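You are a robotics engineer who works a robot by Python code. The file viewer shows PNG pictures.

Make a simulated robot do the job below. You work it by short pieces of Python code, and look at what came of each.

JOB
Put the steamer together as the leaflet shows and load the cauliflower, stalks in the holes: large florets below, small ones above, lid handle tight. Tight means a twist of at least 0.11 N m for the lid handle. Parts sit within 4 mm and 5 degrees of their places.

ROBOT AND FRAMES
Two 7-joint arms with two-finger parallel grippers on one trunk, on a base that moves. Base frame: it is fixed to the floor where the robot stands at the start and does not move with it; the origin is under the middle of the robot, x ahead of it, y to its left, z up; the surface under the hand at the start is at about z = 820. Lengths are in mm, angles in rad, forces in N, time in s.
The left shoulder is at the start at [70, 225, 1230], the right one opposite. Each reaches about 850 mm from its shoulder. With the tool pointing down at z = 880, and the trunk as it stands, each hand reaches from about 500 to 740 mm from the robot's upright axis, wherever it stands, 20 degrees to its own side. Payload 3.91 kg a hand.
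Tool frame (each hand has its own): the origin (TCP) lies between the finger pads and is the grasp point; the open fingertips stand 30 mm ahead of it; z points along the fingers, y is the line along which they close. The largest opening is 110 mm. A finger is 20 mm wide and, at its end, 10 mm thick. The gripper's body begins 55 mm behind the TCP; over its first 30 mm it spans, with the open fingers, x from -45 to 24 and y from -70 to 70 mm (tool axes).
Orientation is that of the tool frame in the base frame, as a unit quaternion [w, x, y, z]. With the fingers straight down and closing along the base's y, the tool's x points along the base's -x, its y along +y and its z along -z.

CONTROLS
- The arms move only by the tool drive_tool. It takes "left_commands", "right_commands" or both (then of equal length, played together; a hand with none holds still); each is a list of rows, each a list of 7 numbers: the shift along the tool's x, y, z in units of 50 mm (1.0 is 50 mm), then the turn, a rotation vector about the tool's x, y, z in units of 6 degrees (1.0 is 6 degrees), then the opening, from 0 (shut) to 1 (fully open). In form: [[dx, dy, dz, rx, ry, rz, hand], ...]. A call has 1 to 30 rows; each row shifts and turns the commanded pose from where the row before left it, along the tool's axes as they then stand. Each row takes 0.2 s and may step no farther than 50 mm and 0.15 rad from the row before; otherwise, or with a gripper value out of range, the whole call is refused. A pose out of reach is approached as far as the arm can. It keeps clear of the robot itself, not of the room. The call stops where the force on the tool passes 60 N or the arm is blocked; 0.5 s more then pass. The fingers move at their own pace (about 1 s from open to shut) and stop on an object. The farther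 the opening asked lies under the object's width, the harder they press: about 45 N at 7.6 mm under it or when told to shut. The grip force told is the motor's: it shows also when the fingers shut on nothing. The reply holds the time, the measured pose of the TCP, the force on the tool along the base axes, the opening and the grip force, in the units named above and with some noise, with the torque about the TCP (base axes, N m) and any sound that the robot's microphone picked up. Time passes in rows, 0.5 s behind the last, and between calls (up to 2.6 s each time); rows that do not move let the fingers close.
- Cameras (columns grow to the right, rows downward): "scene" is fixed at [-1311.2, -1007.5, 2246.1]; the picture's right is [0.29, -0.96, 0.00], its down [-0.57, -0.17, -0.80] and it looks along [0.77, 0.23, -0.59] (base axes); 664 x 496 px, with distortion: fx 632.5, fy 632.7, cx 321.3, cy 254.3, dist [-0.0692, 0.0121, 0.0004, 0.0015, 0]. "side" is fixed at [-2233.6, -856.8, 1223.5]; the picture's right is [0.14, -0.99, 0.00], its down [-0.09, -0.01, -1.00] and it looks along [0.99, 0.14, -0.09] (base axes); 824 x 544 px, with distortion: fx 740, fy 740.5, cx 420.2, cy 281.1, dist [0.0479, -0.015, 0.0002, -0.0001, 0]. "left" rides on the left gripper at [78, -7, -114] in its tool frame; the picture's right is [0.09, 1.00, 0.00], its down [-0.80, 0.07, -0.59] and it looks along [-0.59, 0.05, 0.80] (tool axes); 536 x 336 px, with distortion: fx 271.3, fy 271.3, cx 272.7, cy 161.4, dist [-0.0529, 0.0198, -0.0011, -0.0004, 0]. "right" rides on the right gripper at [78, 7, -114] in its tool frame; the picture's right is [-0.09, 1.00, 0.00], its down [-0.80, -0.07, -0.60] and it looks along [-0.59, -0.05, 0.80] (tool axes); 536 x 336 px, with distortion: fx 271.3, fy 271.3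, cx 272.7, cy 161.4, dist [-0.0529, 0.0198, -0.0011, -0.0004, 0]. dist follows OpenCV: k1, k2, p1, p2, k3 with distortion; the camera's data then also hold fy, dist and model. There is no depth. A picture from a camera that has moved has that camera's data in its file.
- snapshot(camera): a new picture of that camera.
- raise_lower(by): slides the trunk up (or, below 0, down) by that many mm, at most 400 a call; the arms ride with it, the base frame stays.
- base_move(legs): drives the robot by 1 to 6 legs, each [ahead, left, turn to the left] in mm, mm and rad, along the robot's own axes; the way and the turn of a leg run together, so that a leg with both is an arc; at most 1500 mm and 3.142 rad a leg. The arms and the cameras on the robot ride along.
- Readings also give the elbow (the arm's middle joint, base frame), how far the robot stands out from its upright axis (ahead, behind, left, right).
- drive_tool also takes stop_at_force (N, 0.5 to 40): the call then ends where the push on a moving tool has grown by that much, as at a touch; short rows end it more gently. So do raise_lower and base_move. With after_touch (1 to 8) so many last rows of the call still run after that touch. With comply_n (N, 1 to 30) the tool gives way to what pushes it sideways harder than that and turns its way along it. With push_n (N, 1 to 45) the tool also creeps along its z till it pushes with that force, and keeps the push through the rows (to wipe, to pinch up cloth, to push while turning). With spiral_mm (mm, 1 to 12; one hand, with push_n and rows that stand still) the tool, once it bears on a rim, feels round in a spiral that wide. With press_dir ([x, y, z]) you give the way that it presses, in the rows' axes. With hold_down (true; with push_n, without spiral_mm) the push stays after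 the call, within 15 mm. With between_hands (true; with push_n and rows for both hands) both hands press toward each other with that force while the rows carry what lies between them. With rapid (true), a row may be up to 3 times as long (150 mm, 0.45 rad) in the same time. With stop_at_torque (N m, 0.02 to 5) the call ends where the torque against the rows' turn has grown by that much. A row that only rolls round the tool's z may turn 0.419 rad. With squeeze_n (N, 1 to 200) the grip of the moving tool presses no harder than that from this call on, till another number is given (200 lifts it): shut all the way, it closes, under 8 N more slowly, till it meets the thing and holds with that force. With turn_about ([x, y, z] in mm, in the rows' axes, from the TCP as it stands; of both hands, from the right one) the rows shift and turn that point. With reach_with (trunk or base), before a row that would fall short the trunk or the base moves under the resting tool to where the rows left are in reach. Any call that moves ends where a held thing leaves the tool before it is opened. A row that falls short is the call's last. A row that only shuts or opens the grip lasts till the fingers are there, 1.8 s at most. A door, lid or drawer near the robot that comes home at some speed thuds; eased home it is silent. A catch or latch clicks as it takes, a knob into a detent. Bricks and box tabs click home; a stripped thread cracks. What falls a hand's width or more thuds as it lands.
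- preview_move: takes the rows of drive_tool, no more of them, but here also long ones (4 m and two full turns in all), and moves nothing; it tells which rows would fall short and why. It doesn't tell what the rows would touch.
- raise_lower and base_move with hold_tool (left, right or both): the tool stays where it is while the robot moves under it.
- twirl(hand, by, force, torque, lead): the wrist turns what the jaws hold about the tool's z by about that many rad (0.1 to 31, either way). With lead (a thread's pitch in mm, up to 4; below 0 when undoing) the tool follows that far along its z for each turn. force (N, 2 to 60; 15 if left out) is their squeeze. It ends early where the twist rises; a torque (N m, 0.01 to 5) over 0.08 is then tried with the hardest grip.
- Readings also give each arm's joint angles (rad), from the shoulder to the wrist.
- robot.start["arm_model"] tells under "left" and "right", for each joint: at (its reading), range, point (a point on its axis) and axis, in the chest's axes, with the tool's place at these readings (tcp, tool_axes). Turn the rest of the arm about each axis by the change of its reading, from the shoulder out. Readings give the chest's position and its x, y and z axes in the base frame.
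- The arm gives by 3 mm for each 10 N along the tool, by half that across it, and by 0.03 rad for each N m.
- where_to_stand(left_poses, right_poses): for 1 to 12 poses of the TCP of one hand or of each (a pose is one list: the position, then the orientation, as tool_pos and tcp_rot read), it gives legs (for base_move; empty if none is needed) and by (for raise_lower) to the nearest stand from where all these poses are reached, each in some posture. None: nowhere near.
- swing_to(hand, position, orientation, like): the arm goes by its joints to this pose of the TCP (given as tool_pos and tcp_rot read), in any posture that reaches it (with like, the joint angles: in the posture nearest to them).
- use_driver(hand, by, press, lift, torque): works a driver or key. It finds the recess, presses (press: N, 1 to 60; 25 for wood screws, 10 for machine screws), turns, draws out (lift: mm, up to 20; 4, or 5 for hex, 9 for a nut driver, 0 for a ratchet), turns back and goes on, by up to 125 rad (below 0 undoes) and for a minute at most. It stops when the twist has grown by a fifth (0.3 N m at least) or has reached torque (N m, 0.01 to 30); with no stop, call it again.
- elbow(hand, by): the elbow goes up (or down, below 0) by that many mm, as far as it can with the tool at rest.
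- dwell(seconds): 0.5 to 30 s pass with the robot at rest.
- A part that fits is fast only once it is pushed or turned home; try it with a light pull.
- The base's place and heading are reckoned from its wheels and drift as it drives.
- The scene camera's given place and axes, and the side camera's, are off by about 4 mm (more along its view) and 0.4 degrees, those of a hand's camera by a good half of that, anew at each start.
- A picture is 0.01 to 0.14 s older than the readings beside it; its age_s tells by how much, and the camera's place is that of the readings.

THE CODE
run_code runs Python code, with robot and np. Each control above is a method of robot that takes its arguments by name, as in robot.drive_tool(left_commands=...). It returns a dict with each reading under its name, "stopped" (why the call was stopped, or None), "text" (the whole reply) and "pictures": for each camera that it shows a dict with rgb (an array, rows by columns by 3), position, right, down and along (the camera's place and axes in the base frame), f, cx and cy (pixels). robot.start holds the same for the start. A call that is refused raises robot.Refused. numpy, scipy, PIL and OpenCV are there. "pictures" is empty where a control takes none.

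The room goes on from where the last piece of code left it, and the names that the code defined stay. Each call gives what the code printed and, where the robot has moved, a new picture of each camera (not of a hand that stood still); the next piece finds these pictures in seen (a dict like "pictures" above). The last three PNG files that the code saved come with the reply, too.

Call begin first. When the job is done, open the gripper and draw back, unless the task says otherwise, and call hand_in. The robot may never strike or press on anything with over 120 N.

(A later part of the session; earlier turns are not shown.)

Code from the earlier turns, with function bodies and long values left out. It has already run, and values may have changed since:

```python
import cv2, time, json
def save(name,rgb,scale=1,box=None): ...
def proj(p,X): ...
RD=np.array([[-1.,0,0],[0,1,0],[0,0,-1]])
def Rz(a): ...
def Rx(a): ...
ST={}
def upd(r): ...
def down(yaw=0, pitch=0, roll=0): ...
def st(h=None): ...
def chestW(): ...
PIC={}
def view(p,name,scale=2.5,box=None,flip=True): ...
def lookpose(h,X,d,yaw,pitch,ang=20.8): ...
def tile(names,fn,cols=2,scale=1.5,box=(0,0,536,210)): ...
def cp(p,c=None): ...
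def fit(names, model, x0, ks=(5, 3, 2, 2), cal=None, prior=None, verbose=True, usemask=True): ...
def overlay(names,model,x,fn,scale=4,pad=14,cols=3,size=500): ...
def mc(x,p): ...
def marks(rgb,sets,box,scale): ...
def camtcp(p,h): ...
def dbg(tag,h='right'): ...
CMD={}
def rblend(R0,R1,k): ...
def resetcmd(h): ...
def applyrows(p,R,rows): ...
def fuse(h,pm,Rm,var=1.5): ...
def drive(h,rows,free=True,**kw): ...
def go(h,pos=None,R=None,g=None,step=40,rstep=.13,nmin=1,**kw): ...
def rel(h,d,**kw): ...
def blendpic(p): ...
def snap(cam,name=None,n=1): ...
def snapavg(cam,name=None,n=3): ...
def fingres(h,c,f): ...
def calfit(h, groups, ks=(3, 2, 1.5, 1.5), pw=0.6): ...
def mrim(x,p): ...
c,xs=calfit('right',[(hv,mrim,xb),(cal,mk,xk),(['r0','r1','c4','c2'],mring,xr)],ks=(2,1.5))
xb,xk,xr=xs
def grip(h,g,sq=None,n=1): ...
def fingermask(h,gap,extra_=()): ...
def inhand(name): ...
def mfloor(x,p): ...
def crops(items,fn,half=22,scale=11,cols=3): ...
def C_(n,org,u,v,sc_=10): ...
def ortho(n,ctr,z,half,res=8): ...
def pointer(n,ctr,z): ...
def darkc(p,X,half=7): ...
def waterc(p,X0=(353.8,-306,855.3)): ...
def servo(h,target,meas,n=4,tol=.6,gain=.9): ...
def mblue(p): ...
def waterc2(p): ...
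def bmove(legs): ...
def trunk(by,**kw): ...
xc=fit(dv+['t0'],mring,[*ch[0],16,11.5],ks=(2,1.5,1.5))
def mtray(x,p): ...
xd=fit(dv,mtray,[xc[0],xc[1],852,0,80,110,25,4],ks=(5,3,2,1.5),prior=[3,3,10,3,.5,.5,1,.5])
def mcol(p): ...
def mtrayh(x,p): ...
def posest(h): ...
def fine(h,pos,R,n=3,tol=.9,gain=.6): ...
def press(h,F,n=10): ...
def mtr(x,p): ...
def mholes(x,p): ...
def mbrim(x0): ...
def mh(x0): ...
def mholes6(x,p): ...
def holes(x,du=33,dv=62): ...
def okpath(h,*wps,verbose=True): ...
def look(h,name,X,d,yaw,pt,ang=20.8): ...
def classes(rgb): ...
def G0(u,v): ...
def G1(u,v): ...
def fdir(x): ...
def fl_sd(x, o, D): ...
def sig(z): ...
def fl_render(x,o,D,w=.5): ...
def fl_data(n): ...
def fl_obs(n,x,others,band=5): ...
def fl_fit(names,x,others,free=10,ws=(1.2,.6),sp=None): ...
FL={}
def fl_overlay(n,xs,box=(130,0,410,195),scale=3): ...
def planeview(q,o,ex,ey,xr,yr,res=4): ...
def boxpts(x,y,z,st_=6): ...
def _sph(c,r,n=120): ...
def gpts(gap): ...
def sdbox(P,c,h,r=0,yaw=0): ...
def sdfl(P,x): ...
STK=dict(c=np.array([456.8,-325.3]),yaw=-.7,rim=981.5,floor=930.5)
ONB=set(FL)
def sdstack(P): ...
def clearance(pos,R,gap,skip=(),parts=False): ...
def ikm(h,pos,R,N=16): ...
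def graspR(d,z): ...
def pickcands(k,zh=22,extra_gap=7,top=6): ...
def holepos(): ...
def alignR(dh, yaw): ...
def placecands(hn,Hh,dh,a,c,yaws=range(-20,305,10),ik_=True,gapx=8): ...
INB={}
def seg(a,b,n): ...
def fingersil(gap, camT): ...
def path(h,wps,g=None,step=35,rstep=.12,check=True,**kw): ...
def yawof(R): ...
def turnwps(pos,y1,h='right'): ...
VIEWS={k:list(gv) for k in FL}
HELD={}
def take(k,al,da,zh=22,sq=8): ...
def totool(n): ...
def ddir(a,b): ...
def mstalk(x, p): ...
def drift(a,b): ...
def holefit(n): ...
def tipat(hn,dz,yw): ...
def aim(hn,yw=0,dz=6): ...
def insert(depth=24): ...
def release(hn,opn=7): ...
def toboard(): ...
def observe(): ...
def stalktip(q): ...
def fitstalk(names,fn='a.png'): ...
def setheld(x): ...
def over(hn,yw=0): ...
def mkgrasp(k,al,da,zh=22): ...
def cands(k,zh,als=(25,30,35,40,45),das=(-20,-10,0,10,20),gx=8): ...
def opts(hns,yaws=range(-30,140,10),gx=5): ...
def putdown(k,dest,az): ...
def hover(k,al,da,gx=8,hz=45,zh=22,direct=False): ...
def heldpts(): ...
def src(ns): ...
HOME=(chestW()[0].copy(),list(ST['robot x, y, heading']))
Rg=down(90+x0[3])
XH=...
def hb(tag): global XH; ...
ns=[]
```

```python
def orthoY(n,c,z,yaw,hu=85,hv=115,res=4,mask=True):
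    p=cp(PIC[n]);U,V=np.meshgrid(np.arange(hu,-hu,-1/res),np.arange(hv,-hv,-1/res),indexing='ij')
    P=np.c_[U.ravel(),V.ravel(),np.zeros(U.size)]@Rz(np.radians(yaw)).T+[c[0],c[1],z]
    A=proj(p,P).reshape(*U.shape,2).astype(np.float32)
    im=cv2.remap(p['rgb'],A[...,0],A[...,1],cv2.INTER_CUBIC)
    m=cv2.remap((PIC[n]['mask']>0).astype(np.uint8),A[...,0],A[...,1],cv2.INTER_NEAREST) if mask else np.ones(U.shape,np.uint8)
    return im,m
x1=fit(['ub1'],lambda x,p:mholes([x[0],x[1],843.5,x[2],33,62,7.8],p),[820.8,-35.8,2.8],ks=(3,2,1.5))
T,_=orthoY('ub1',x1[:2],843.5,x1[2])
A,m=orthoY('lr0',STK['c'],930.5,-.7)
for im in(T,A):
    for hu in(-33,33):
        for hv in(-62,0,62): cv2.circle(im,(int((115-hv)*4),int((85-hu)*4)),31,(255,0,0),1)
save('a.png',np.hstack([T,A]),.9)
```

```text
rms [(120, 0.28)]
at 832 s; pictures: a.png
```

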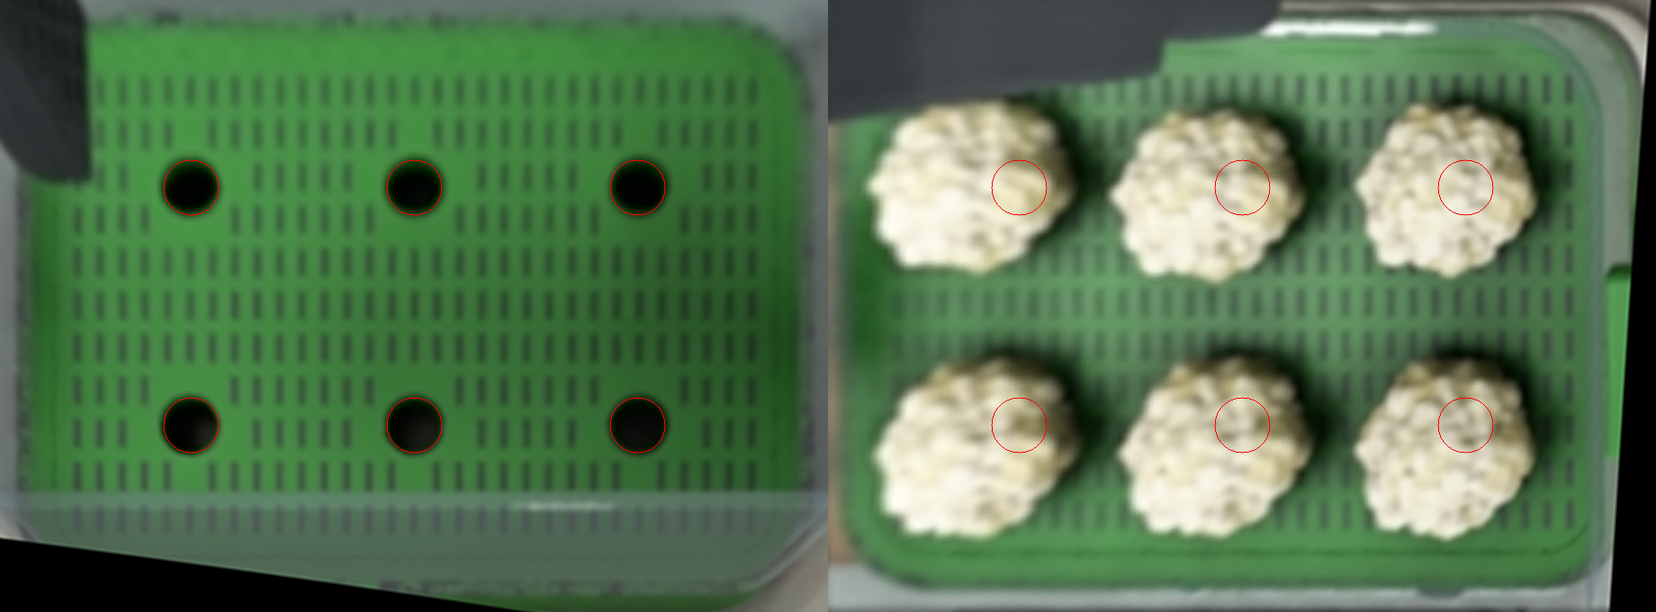

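```python
from scipy.optimize import minimize
def hpg(im):
    g=im[...,1].astype(np.float32);b=cv2.GaussianBlur(g,(0,0),9);return (cv2.GaussianBlur(g,(0,0),1.2)-b)/(b+10)
def greenm(im):
    f=cv2.GaussianBlur(im,(0,0),3).astype(float);return cv2.erode(((f[...,1]>f[...,0]*1.18)&(f[...,1]>f[...,2]*1.12)).astype(np.uint8),np.ones((17,17)))
T,mT=orthoY('ub1',x1[:2],843.5,x1[2],70,102);HT=hpg(T);mT=mT*greenm(T)
def floorfit(n,x0,z):
    def cost(x):
        A,m=orthoY(n,x[:2],z,x[2],70,102);k=(m*greenm(A)*mT)>0;a=hpg(A)[k];b=HT[k];a=a-a.mean();b=b-b.mean()
        return -(a*b).sum()/np.sqrt((a*a).sum()*(b*b).sum())
    r=minimize(cost,x0,method='Nelder-Mead',options=dict(initial_simplex=np.array(x0)+np.r_[[[0,0,0]],np.diag([1,1,.4])],xatol=.05,fatol=1e-3));return r.x,-r.fun
for n in ns: print(n,*floorfit(n,[456.2,-324,-.7],930.5))
print(PIC['lr0']['mask'].dtype,PIC['lr0']['mask'].max())
```

```text
lr0 [ 456.012 -324.449   -0.411] 0.7203980088233948
lr1 [ 456.877 -325.997   -0.444] 0.7603985071182251
lr2 [ 455.862 -325.712   -0.317] 0.7676184773445129
uint8 1
at 832 s; pictures: none, as the robot has not moved
```

```python
STK['c']=np.array([456.2,-325.4]);STK['yaw']=-.4
path('right',[((425,-326,1075),down(89.7))],step=14);snap('right','lr3',3);m=fingermask('right',4);m[:, :285]=0;PIC['lr3']['mask']=m
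xf,s_=floorfit('lr3',[456.2,-325.4,-.4],930.5);print(xf,s_)
print('xk',xk,'xc',xc,'xd',xd,'xs',xs)
view(PIC['lr3'],'a.png',5,box=(270,0,480,200))
```

```text
[ 456.724 -325.17    -0.411] 0.8039007186889648
xk [ 425.097 -609.062  838.396   19.154  353.448 -567.978  834.391   13.42   357.24  -700.426  836.209   14.88 ] xc [ 636.692 -327.347  843.668   16.677   12.424] xd [ 636.516 -327.396  855.655   -0.846   75.638  105.431   21.383    0.032] xs [array([ 457.4  , -324.9  ,  889.216,   -0.996,   79.621,  109.656,   25.461,    4.065]), array([ 425.097, -609.062,  838.396,   19.154,  353.448, -567.978,  834.391,   13.42 ,  357.24 , -700.426,  836.209,   14.88 ]), array([ 493.864, -534.399,  847.568,   25.971,   21.371])]
at 834 s; pictures: scene, right, side, a.png
```

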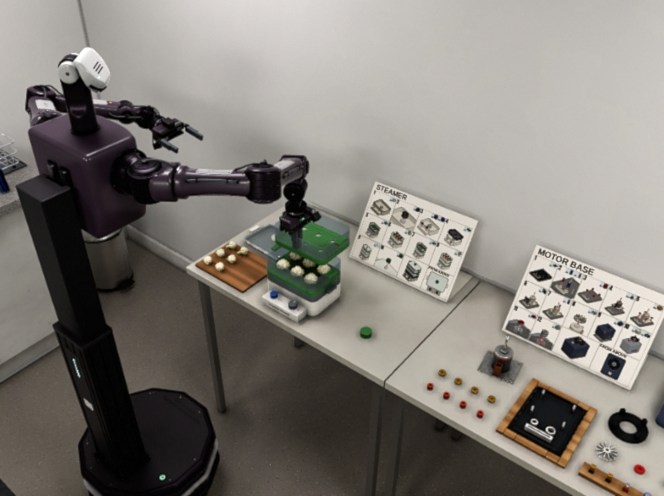

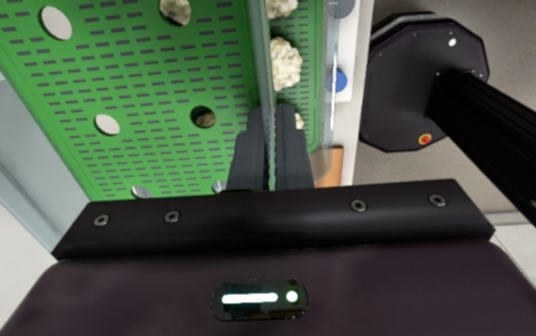

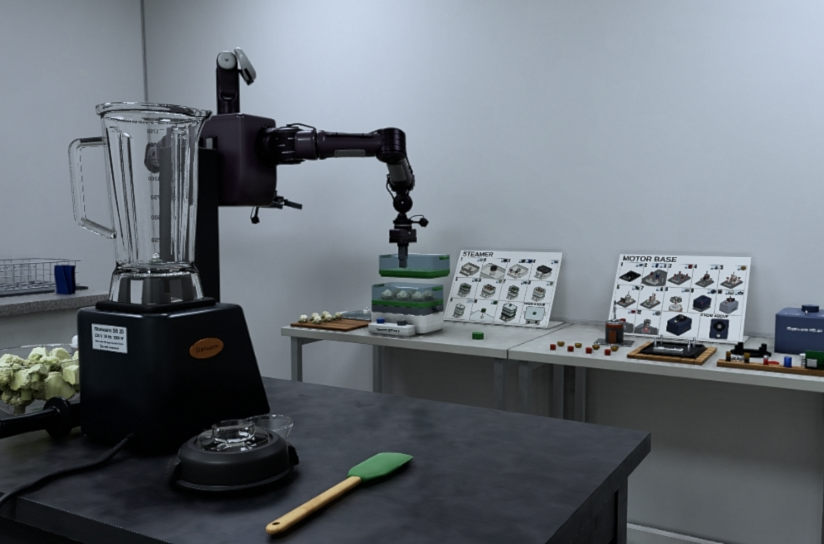

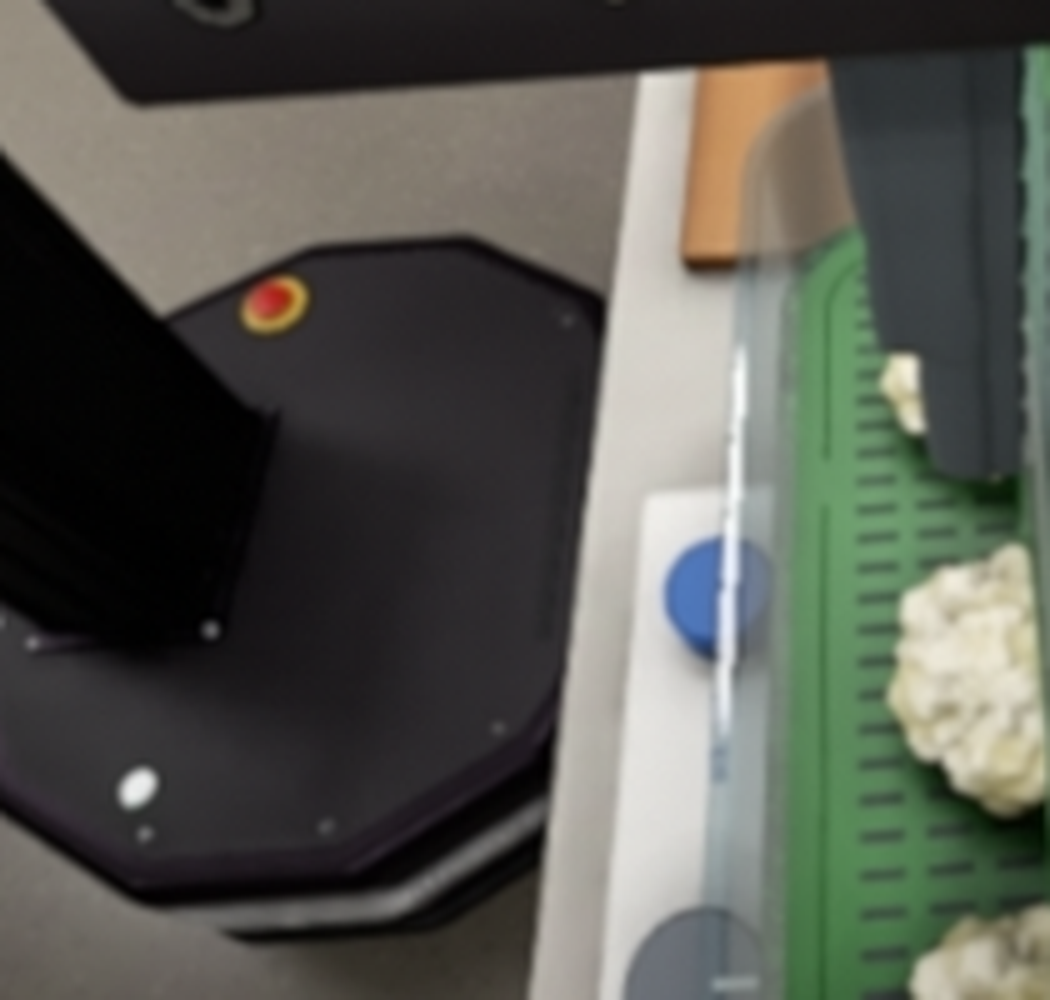

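```python
STK['c']=np.array([456.5,-325.3])
Rp=Rz(np.radians(89.7))@Rx(np.radians(-.4))@RD
off=Rp@RD.T@XH[:3];tp=np.array([*STK['c'],995.5])-off;print('seat TCP',tp.round(1))
path('right',[(tp+[0,0,20],Rp)],step=10)
fine('right',tp+[0,0,20],Rp,n=4,tol=.7);st('right')
r=rel('right',(0,0,-24),step=1.5,stop_at_force=4);upd(robot.dwell(seconds=.6));st('right');hb('h6')
```

```text
seat TCP [ 377.7 -325.4 1036.2]
  fine [ 378.4 -326.8 1056.7] err [-0.7  1.4 -0.6] [-0.14 -0.05 -0.06]
  fine [ 379.1 -326.1 1055.9] err [-1.5  0.7  0.3] [-0.07 -0.08 -0.05]
  fine [ 378.4 -324.7 1057.3] err [-0.7 -0.7 -1.1] [-0.12 -0.03 -0.  ]
  fine [ 377.3 -325.8 1055.1] err [0.4 0.4 1. ] [ 0.25 -0.08  0.02]
right pos [ 377.4 -325.6 1055.8] yaw/pitch/roll [89.7 -0.3 -0.4] F [ 0.5  0.8 -0.9] T [-0.01  0.15 -0.02] gap 3.7 gf 45.2 q [ 1.6   1.16 -1.97  1.72 -1.2  -0.05  0.55]
  >> stopped in row 15 (right hand): the force on the tool changed by as much as was asked; the commanded pose now lies on the row's line, as far along as the tool got
right pos [ 377.  -324.7 1037.5] yaw/pitch/roll [89.7  0.  -0.4] F [-0.4 -0.4 -0.6] T [ 0.13  0.12 -0.02] gap 3.7 gf 45.3 q [ 1.56  1.15 -1.97  1.69 -1.15 -0.06  0.54]
h6 [  0.07 -77.58 -41.01 -90.28  -0.46   0.13]
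at 841 s; pictures: scene, right, side
```

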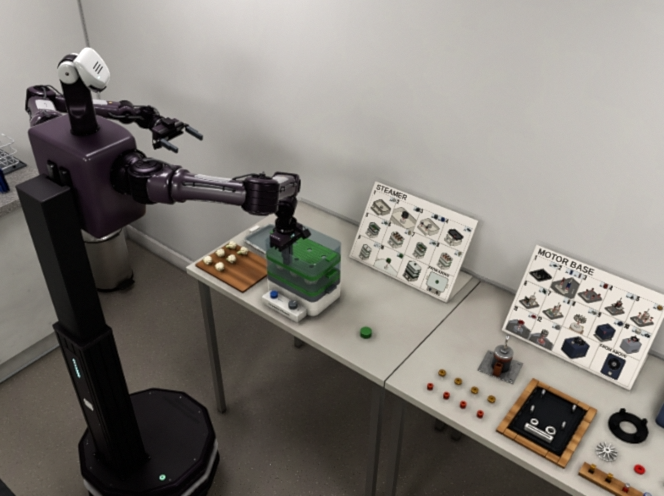

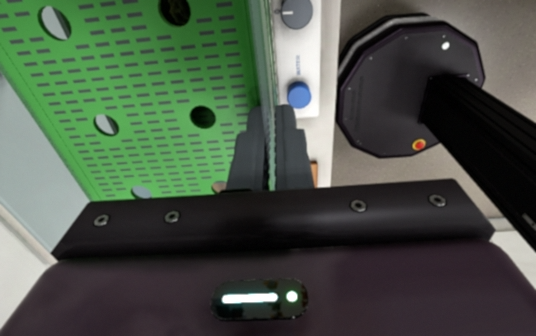

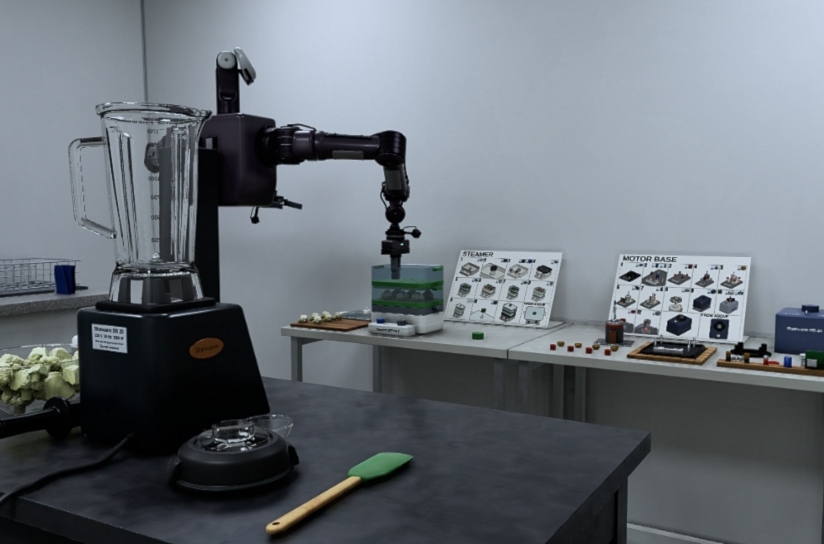

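```python
r=rel('right',(0,0,-2.5),step=.8,stop_at_force=5);upd(robot.dwell(seconds=.6));st('right')
grip('right',.25);upd(robot.dwell(seconds=.8));st('right')
rel('right',(0,0,20),step=6);rel('right',(0,0,50),step=15)
ns=[]
for i,(pos,R) in enumerate([((440,-326,1120),down(90)),((440,-326,1130),down(45)),((430,-326,1120),down(0,5))]):
    path('right',[(pos,R)],g=1.);n='us%d'%i;snap('right',n,3);ns.append(n);PIC[n]['mask']=fingermask('right',PIC[n]['gap'])
x6=fit(ns,mholes6,[456.5,-325.3,995.5,-.4,0,0]);print(x6.round(2))
for n in ns: print(fit([n],mholes6,x6,verbose=False).round(2))
overlay(ns,mholes6,x6,'a.png')
snap('side','sd',4);save('b.png',PIC['sd']['rgb'],8,box=(355,245,460,345))
```

```text
>> stopped in row 4 (right hand): the force on the tool changed by as much as was asked; the commanded pose now lies on the row's line, as far along as the tool got
right pos [ 376.9 -324.4 1037.6] yaw/pitch/roll [89.7  0.  -0.4] F [ 1.5 -0.5 -1. ] T [ 0.12  0.13 -0.08] gap 3.7 gf 44.9 q [ 1.55  1.15 -1.97  1.7  -1.15 -0.06  0.54]
right pos [ 377.9 -324.5 1037.8] yaw/pitch/roll [89.7  0.  -0.4] F [-0.7  0.3  1.1] T [-0.01 -0.01  0.  ] gap 27.7 gf 0.0 q [ 1.55  1.14 -1.97  1.69 -1.15 -0.06  0.54]
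rms [(84, 0.35), (107, 0.41), (120, 0.45)]
[ 455.51 -325.53  995.99   -0.6     0.09   -0.31]
[ 455.79 -325.38  995.45   -0.39    0.34    0.29]
[ 455.34 -325.51  995.43   -0.39    0.05    0.14]
[ 455.49 -325.47  996.75   -0.76    0.11   -0.74]
at 853 s; pictures: scene, right, side, a.png, b.png
```

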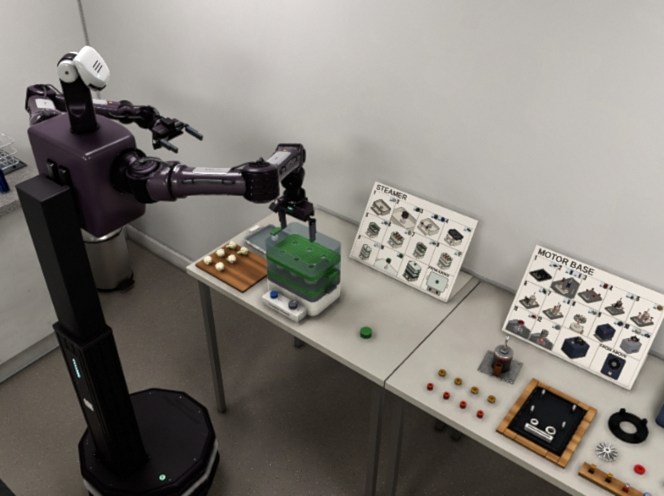

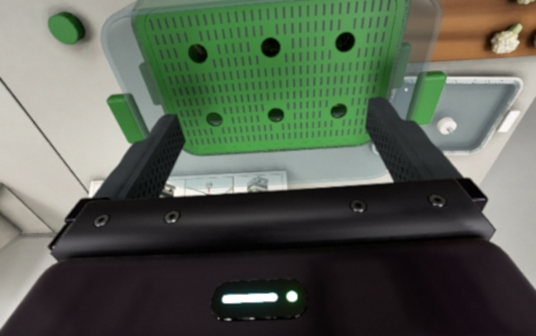

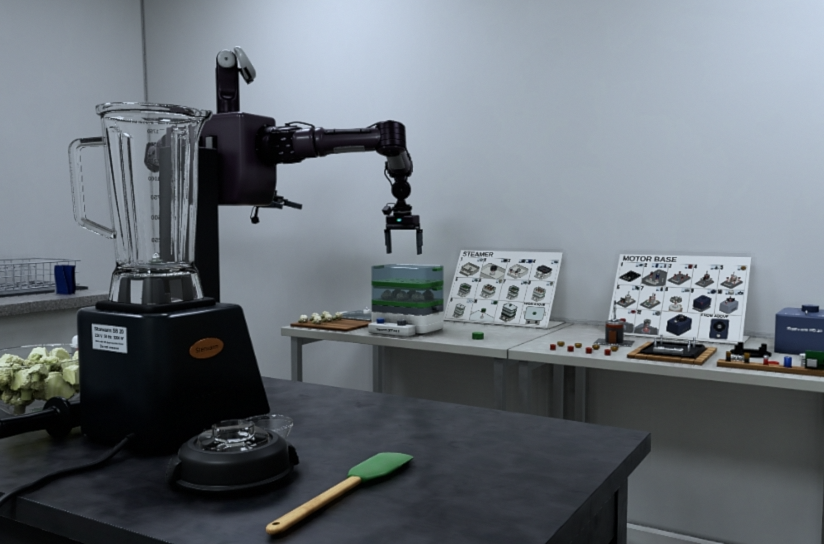

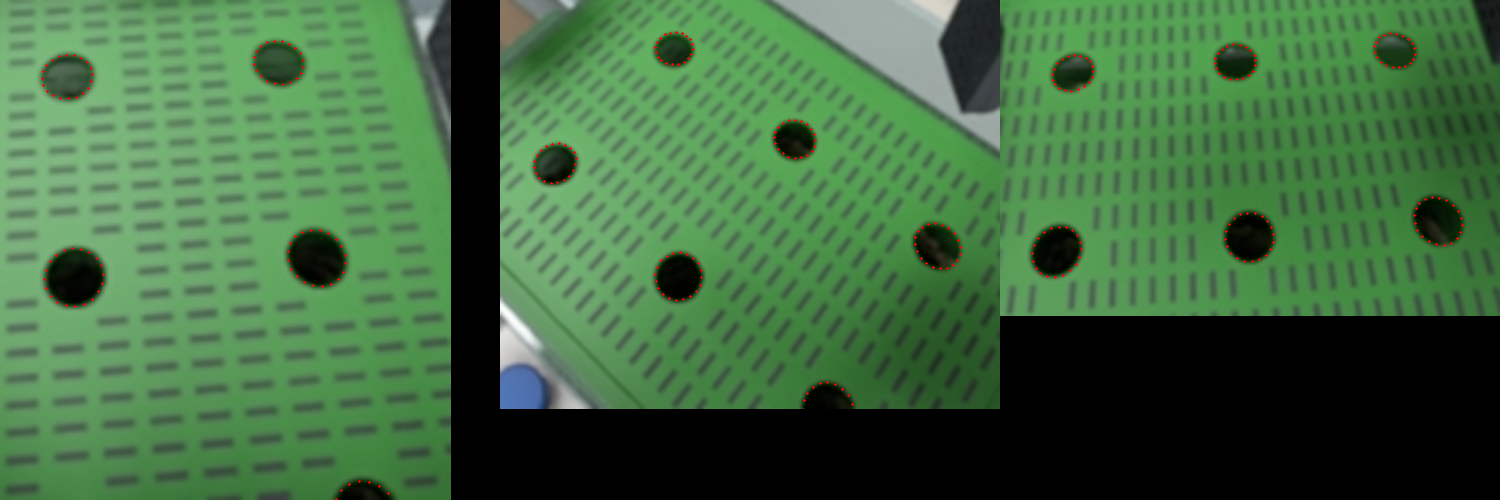

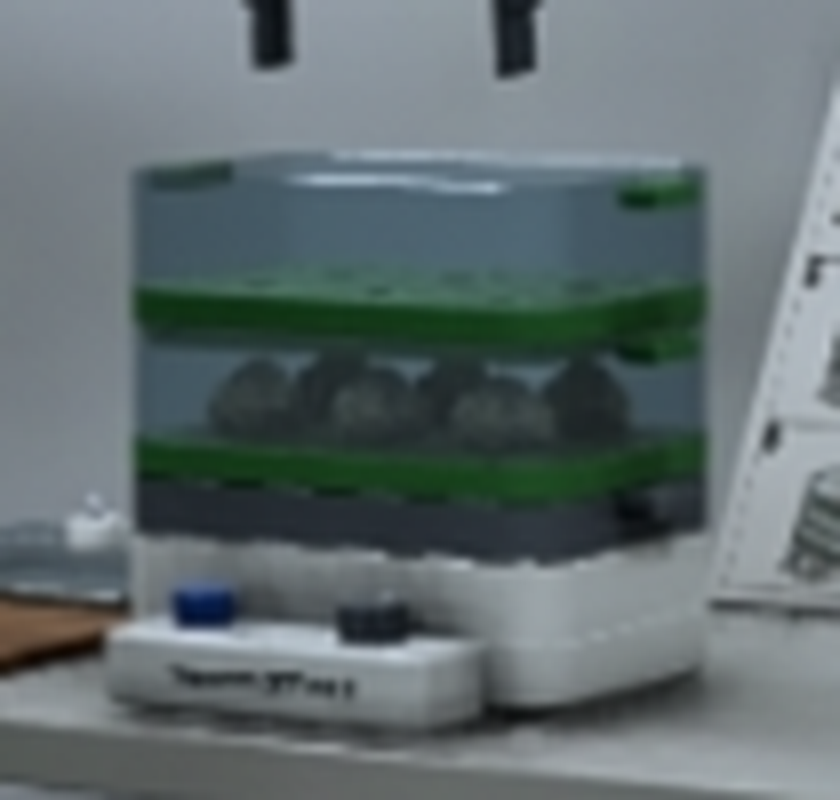

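```python
STK.update(c=np.array([455.6,-325.4]),yaw=-.45,floor=995.6,rim=1046.6);INB_L=dict(INB);INB.clear()
c,A=chestW();print(c)
for dz in(0,-40,-80):
    out=[]
    for k,al in(('B3',42),('A3',42),('A0',40),('B1',35),('C2',40),('A1',35)):
        pos,R=mkgrasp(k,al,0,21);out.append((k,[ikm('right',pos+[0,0,s_-dz],R)[0] for s_ in(0,95)]))
    for hn in('FR','FL','BR','BL'):
        R=down(0,-0)@np.eye(3);R=alignR(np.array([np.sin(.42),0,np.cos(.42)]),0);pos=holepos()[hn]+[0,0,30]
        out.append((hn,[ikm('right',pos+[0,0,s_-dz],R)[0] for s_ in(0,90)]))
    print(dz,out)
st()
```

```text
[ -60.295   42.098 1432.7  ]
0 [('B3', [0.58, 0.63]), ('A3', [0.61, 0.63]), ('A0', [0.0, 0.06]), ('B1', [0.51, 0.57]), ('C2', [0.55, 0.49]), ('A1', [0.0, 0.0]), ('FR', [0.68, 0.55]), ('FL', [0.67, 0.43]), ('BR', [0.71, 0.57]), ('BL', [0.7, 0.55])]
-40 [('B3', [0.59, 0.66]), ('A3', [0.61, 0.71]), ('A0', [0.0, 0.22]), ('B1', [0.48, 0.61]), ('C2', [0.6, 0.71]), ('A1', [0.0, 0.08]), ('FR', [0.7, 0.43]), ('FL', [0.59, 0.44]), ('BR', [0.67, 0.5]), ('BL', [0.61, 0.47])]
-80 [('B3', [0.52, 0.72]), ('A3', [0.61, 0.68]), ('A0', [0.0, 0.32]), ('B1', [0.56, 0.63]), ('C2', [0.65, 0.67]), ('A1', [0.0, 0.12]), ('FR', [0.58, 0.31]), ('FL', [0.53, 0.34]), ('BR', [0.59, 0.42]), ('BL', [0.56, 0.4])]
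left pos [ 440.5  200.3 1261.4] yaw/pitch/roll [-86.6  77.8  -0.6] F [0.1 0.  0.1] T [ 0.01  0.02 -0.01] gap 110.0 gf 0.1 q [ 1.6   1.22 -1.93  1.75 -0.1   0.94  1.18]
right pos [ 430.3 -325.5 1120.6] yaw/pitch/roll [-0.   5.1  0.3] F [-0.2  0.6 -0.3] T [ 0.01 -0.03  0.04] gap 109.8 gf 0.1 q [ 1.74  1.11 -1.95  1.65 -1.26  0.01  2.1 ]
at 853 s; pictures: none, as the robot has not moved
```

```python
path('right',[((450,-130,1150),down(40))]);trunk(-50);st()
vs=[]
for i,(X,d,yw,pt) in enumerate([((428,22,845),250,0,5),((428,22,845),250,90,0),((428,22,845),250,180,0),((428,22,845),240,265,0),((428,22,845),260,270,20)]):
    p,R=lookpose('right',X,d,yw,pt)
    if okpath('right',(p,R)):
        go('right',p,R,g=1.);n='sv%d'%i;snap('right',n,3);vs.append(n)
print(vs);tile(vs,'a.png',cols=3,scale=1.3,box=(70,0,470,200))
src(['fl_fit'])
```

```text
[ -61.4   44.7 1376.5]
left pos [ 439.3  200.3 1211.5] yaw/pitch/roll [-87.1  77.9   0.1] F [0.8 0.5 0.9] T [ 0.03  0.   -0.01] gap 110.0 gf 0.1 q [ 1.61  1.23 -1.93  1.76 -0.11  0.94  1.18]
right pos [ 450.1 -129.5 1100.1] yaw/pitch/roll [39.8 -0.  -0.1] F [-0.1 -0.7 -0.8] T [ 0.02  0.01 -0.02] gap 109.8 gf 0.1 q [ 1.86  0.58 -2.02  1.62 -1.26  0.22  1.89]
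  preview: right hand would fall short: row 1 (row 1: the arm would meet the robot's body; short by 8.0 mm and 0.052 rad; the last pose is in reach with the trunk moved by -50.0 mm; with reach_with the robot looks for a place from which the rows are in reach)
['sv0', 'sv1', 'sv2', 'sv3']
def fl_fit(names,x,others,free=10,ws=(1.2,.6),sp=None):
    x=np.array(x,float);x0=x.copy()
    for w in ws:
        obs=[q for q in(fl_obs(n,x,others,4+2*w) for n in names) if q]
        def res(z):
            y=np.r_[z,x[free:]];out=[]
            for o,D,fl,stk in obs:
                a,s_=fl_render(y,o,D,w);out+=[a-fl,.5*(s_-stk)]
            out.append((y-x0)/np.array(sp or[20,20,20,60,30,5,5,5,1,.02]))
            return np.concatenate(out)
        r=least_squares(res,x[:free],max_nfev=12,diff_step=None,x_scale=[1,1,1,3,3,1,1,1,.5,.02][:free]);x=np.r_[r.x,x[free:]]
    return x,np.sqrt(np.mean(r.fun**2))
at 868 s; pictures: scene, right, left, side, a.png
```

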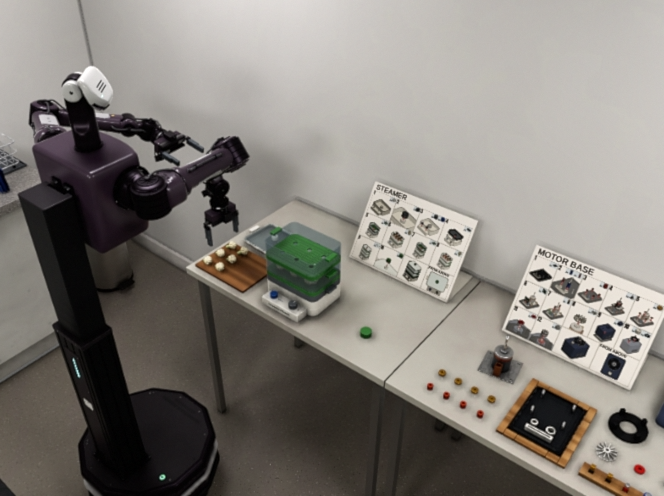

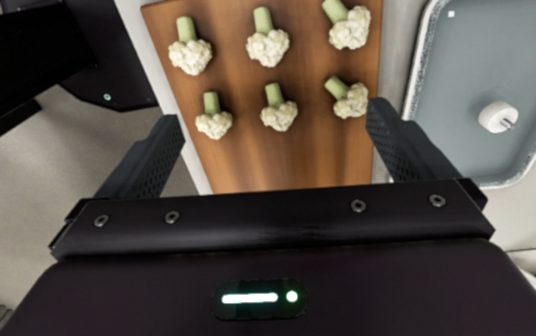

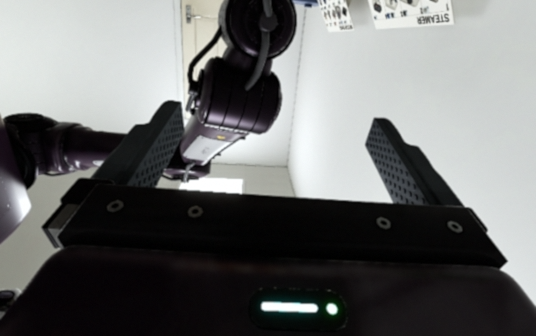

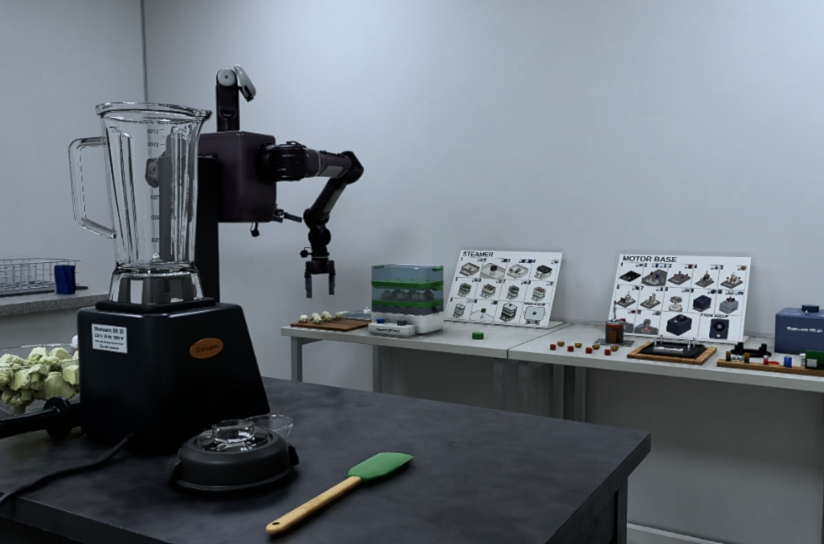

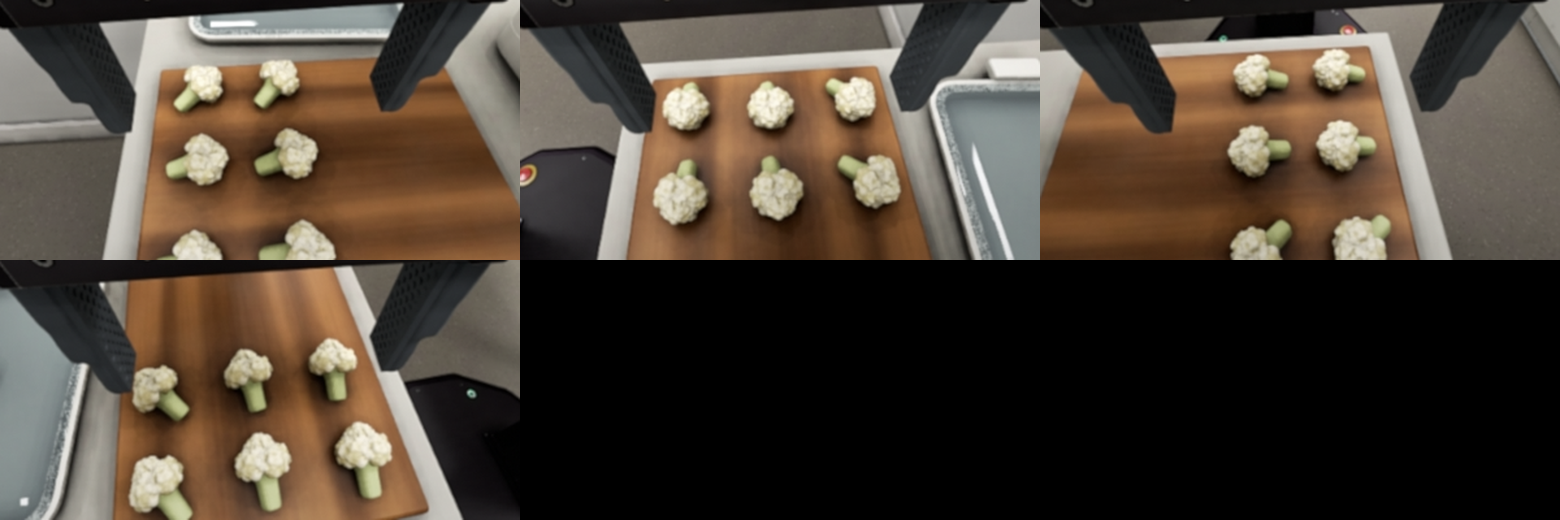

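```python
for k in sorted(ONB):
    old=FL[k].copy();VIEWS[k]=list(vs)
    FL[k],e=fl_fit(vs,FL[k],[FL[j] for j in ONB if j!=k],ws=(1.2,.6),free=10,sp=[8,8,2,20,4,1,1,1,.5,.02]);print(k,FL[k].round(1),'chg',(FL[k]-old)[:5].round(1),round(e,3))
save('a.png',fl_overlay('sv3',[FL[j] for j in ONB],scale=4))
XO=1.5;O=np.array([466.,-21,1195.])
for k in('B3','A3','B1','C2'): cands(k,21.5,als=(30,35,40,45),das=(0,))
```

```text
A0 [490.5  54.7 848.2 123.9  26.8  16.4  13.   27.2   6.    0.1] chg [-0.6  1.9 -1.5  1.5 -2.8] 0.144
A1 [490.8  -5.3 847.8 132.9  26.5  16.4  13.   27.7   6.    0.1] chg [-0.5  2.  -0.8  0.6 -1.5] 0.142
A3 [365.9  57.9 848.   91.1  30.3  16.2  13.2  28.2   6.1   0.1] chg [-0.2  1.5 -1.1  3.1  0.8] 0.128
B1 [426.4  -6.5 848.3  97.2  26.6  16.2  13.5  27.8   5.8   0.1] chg [-0.2  1.7 -0.1  1.6  1. ] 0.14
B3 [427.3  53.3 848.2  92.9  27.2  16.3  13.5  27.7   5.9   0.1] chg [-0.8  2.6 -0.9  0.9 -2.5] 0.13
C2 [366.1  -4.4 848.3  86.8  28.3  16.2  13.2  28.    6.1   0.1] chg [0.2 0.6 0.5 1.8 1.5] 0.14
   B3 (45, 0, 18, (1.8, 'board'), (19.8, 'A1')) [0.49, 0.66]
   B3 (40, 0, 23, (2.1, 'board'), (24.2, 'B1')) [0.57, 0.7]
   B3 (35, 0, 28, (2.4, 'board'), (28.0, 'B1')) [0.59, 0.65]
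   B3 (30, 0, 33, (2.9, 'board'), (32.1, 'B1')) [0.56, 0.6]
   A3 (45, 0, 15, (1.7, 'board'), (18.2, 'B1')) [0.58, 0.63]
   A3 (40, 0, 20, (2.0, 'board'), (22.5, 'C2')) [0.61, 0.7]
   A3 (35, 0, 25, (2.3, 'board'), (26.5, 'C2')) [0.53, 0.65]
   A3 (30, 0, 30, (2.8, 'board'), (30.8, 'C2')) [0.47, 0.64]
   B1 (35, 0, 28, (2.5, 'board'), (23.0, 'stack')) [0.51, 0.57]
   B1 (30, 0, 33, (3.0, 'board'), (38.0, 'stack')) [0.47, 0.6]
   B1 (40, 0, 23, (2.2, 'board'), (7.8, 'stack')) [0.52, 0.61]
   B1 (45, 0, 18, (1.9, 'board'), (-6.0, 'stack')) [0.53, 0.57]
   C2 (45, 0, 17, (2.0, 'board'), (23.7, 'stack')) [0.55, 0.67]
   C2 (40, 0, 22, (2.3, 'board'), (36.1, 'stack')) [0.61, 0.71]
   C2 (35, 0, 27, (2.6, 'board'), (48.9, 'stack')) [0.5, 0.66]
   C2 (30, 0, 32, (3.1, 'board'), (59.7, 'board')) [0.59, 0.73]
at 868 s; pictures: a.png
```

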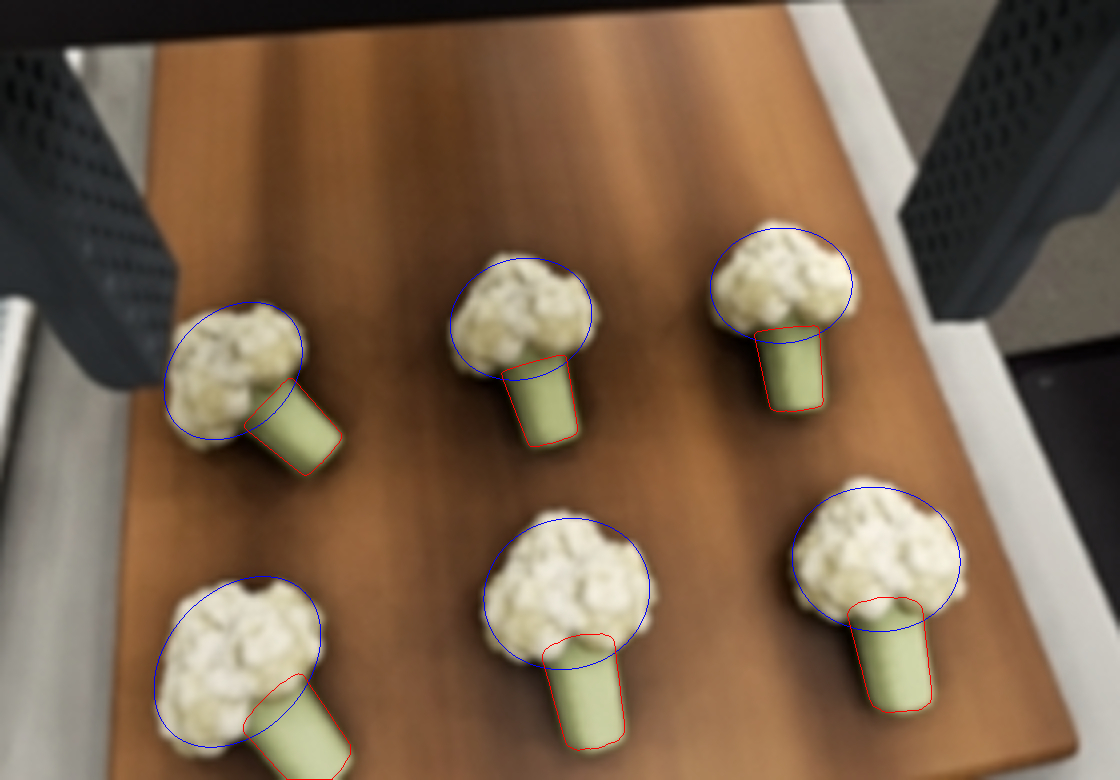

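```python
def observe():
    H,d=HELD['H'],HELD['d'];names=[]
    hi=np.array([440,-30,1110.])
    path('right',[(hi,down(min(yawof(CMD['right'][1]),280)))],step=22,rstep=.09);snap('right','t1');print(' drift',drift('up','t1'))
    for i,yw in enumerate((90,0)):
        R=alignR(d,yw)
        path('right',[(hi,down(185)),(O-R@H,R)] if i==0 else[(O-R@H,R)],step=22,rstep=.115)
        tr=posest('right');n='ob_%s_%d'%(HELD['k'],yw);q=snap('left',n,4);q['rtool']=tr;q['rgap']=ST['right_finger_gap'];names.append(n)
        snap('right','obr',2);print(' drift',drift('up','obr'))
    x=fitstalk(names,'b.png');HELD['T']=x[:3].copy();HELD['d']=ddir(*x[3:5]);HELD['H']=HELD['T']-HELD['d']*(HELD['shape'][1]+15)
n=hover('B3',42,0,zh=22,gx=9,direct=True)
```

```text
clear [(2.3, 'board'), (23.1, 'A1')] beta 20.8
B3 [427.1  53.5 848.2  92.7  27.   16.3  13.6  27.4   5.9   0.1] change [-0.2  0.1  0.1 -0.2 -0.2]
right pos [428.7  37.7 907.5] yaw/pitch/roll [-86.9 -42.    0.2] F [ 0.4 -0.5  0.2] T [-0.    0.03  0.01] gap 41.9 gf 0.1 q [ 1.32  0.42 -2.16  1.31 -0.26  0.4  -2.16]
at 870 s; pictures: scene, right, side, c.png
```

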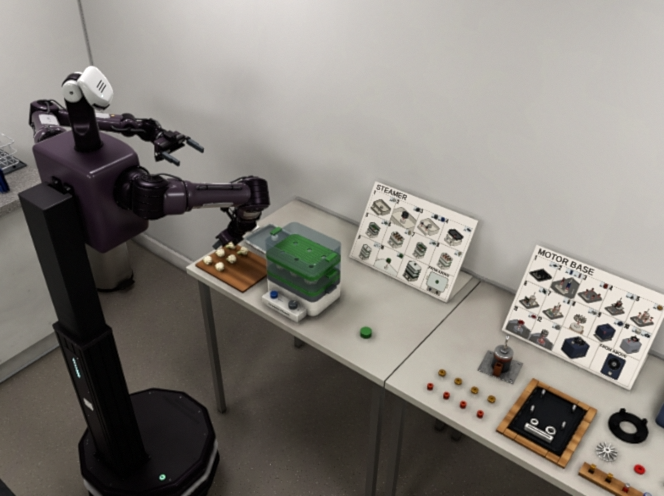

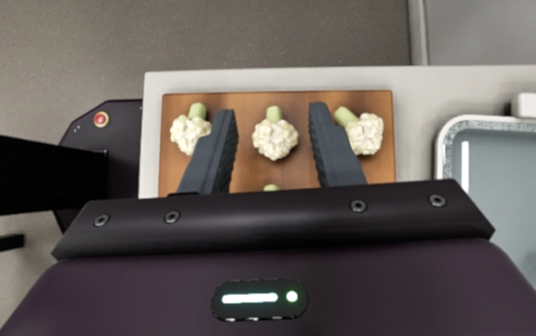

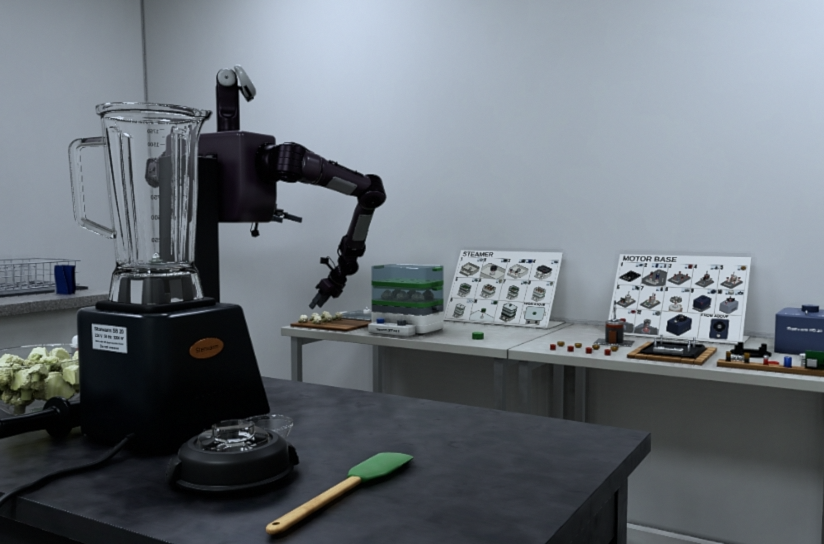

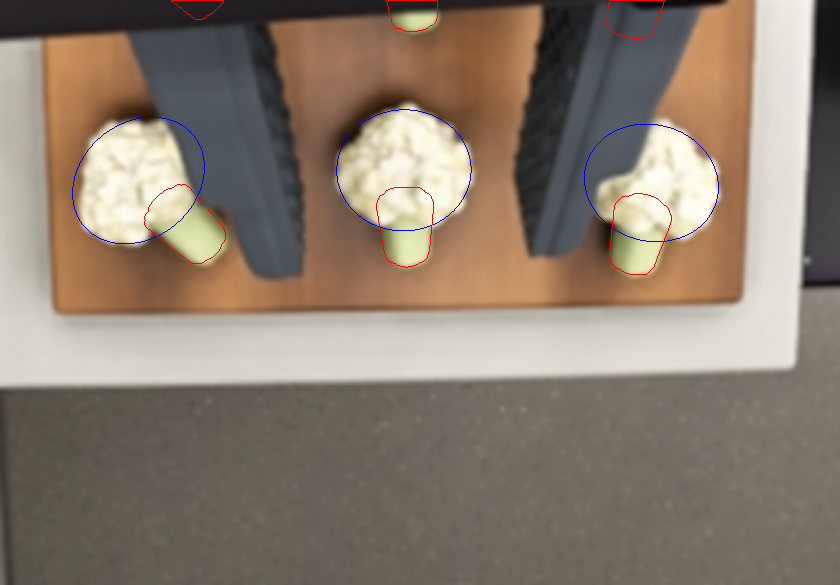

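```python
take('B3',42,0,zh=22,sq=14)
observe()
opts(['FM','BM','FR','BR'],yaws=(-20,0,20,40,60,90))
```

```text
err [ 1.6 -1.1  1.8]
right pos [426.6  38.7 865. ] yaw/pitch/roll [-87.4 -42.   -0. ] F [0.  0.  0.2] T [-0.02  0.02 -0.02] gap 41.9 gf 0.2 q [ 1.22  0.36 -2.17  1.17 -0.21  0.42 -2.19]
right pos [427.   38.9 864.9] yaw/pitch/roll [-87.3 -42.1   0.2] F [0.4 0.1 0.3] T [0.01 0.04 0.01] gap 30.6 gf 12.4 q [ 1.22  0.36 -2.17  1.16 -0.21  0.42 -2.19]
in hand (expected) [ 0.7  0.  22.2] [ 0.357 -0.002  0.934]
right pos [426.4  36.6 954.6] yaw/pitch/roll [-87.4 -42.1   0.2] F [-0.2 -0.1  0. ] T [ 0.   -0.03 -0.01] gap 30.6 gf 11.9 q [ 1.43  0.5  -2.13  1.45 -0.32  0.36 -2.12]
 drift (array([0.3, 1.5]), 0.77)
 drift (array([1.3, 2.7]), 0.57)
 drift (array([0.6, 0.6]), 0.8)
rms [(46, 0.3), (36, 0.2)]
init [ 9.6 -1.4 48.3] [0.8, 0.8] tip [11.3  0.5 47.8] lean [24.9  0.7] r 5.44 shift [ 4.3  0.4  3.7 -0.7]  expected tip [10.4 -0.1 47.8] lean 20.9
FM []
BM []
FR []
BR []
at 891 s; pictures: scene, right, side, a.png, b.png
```

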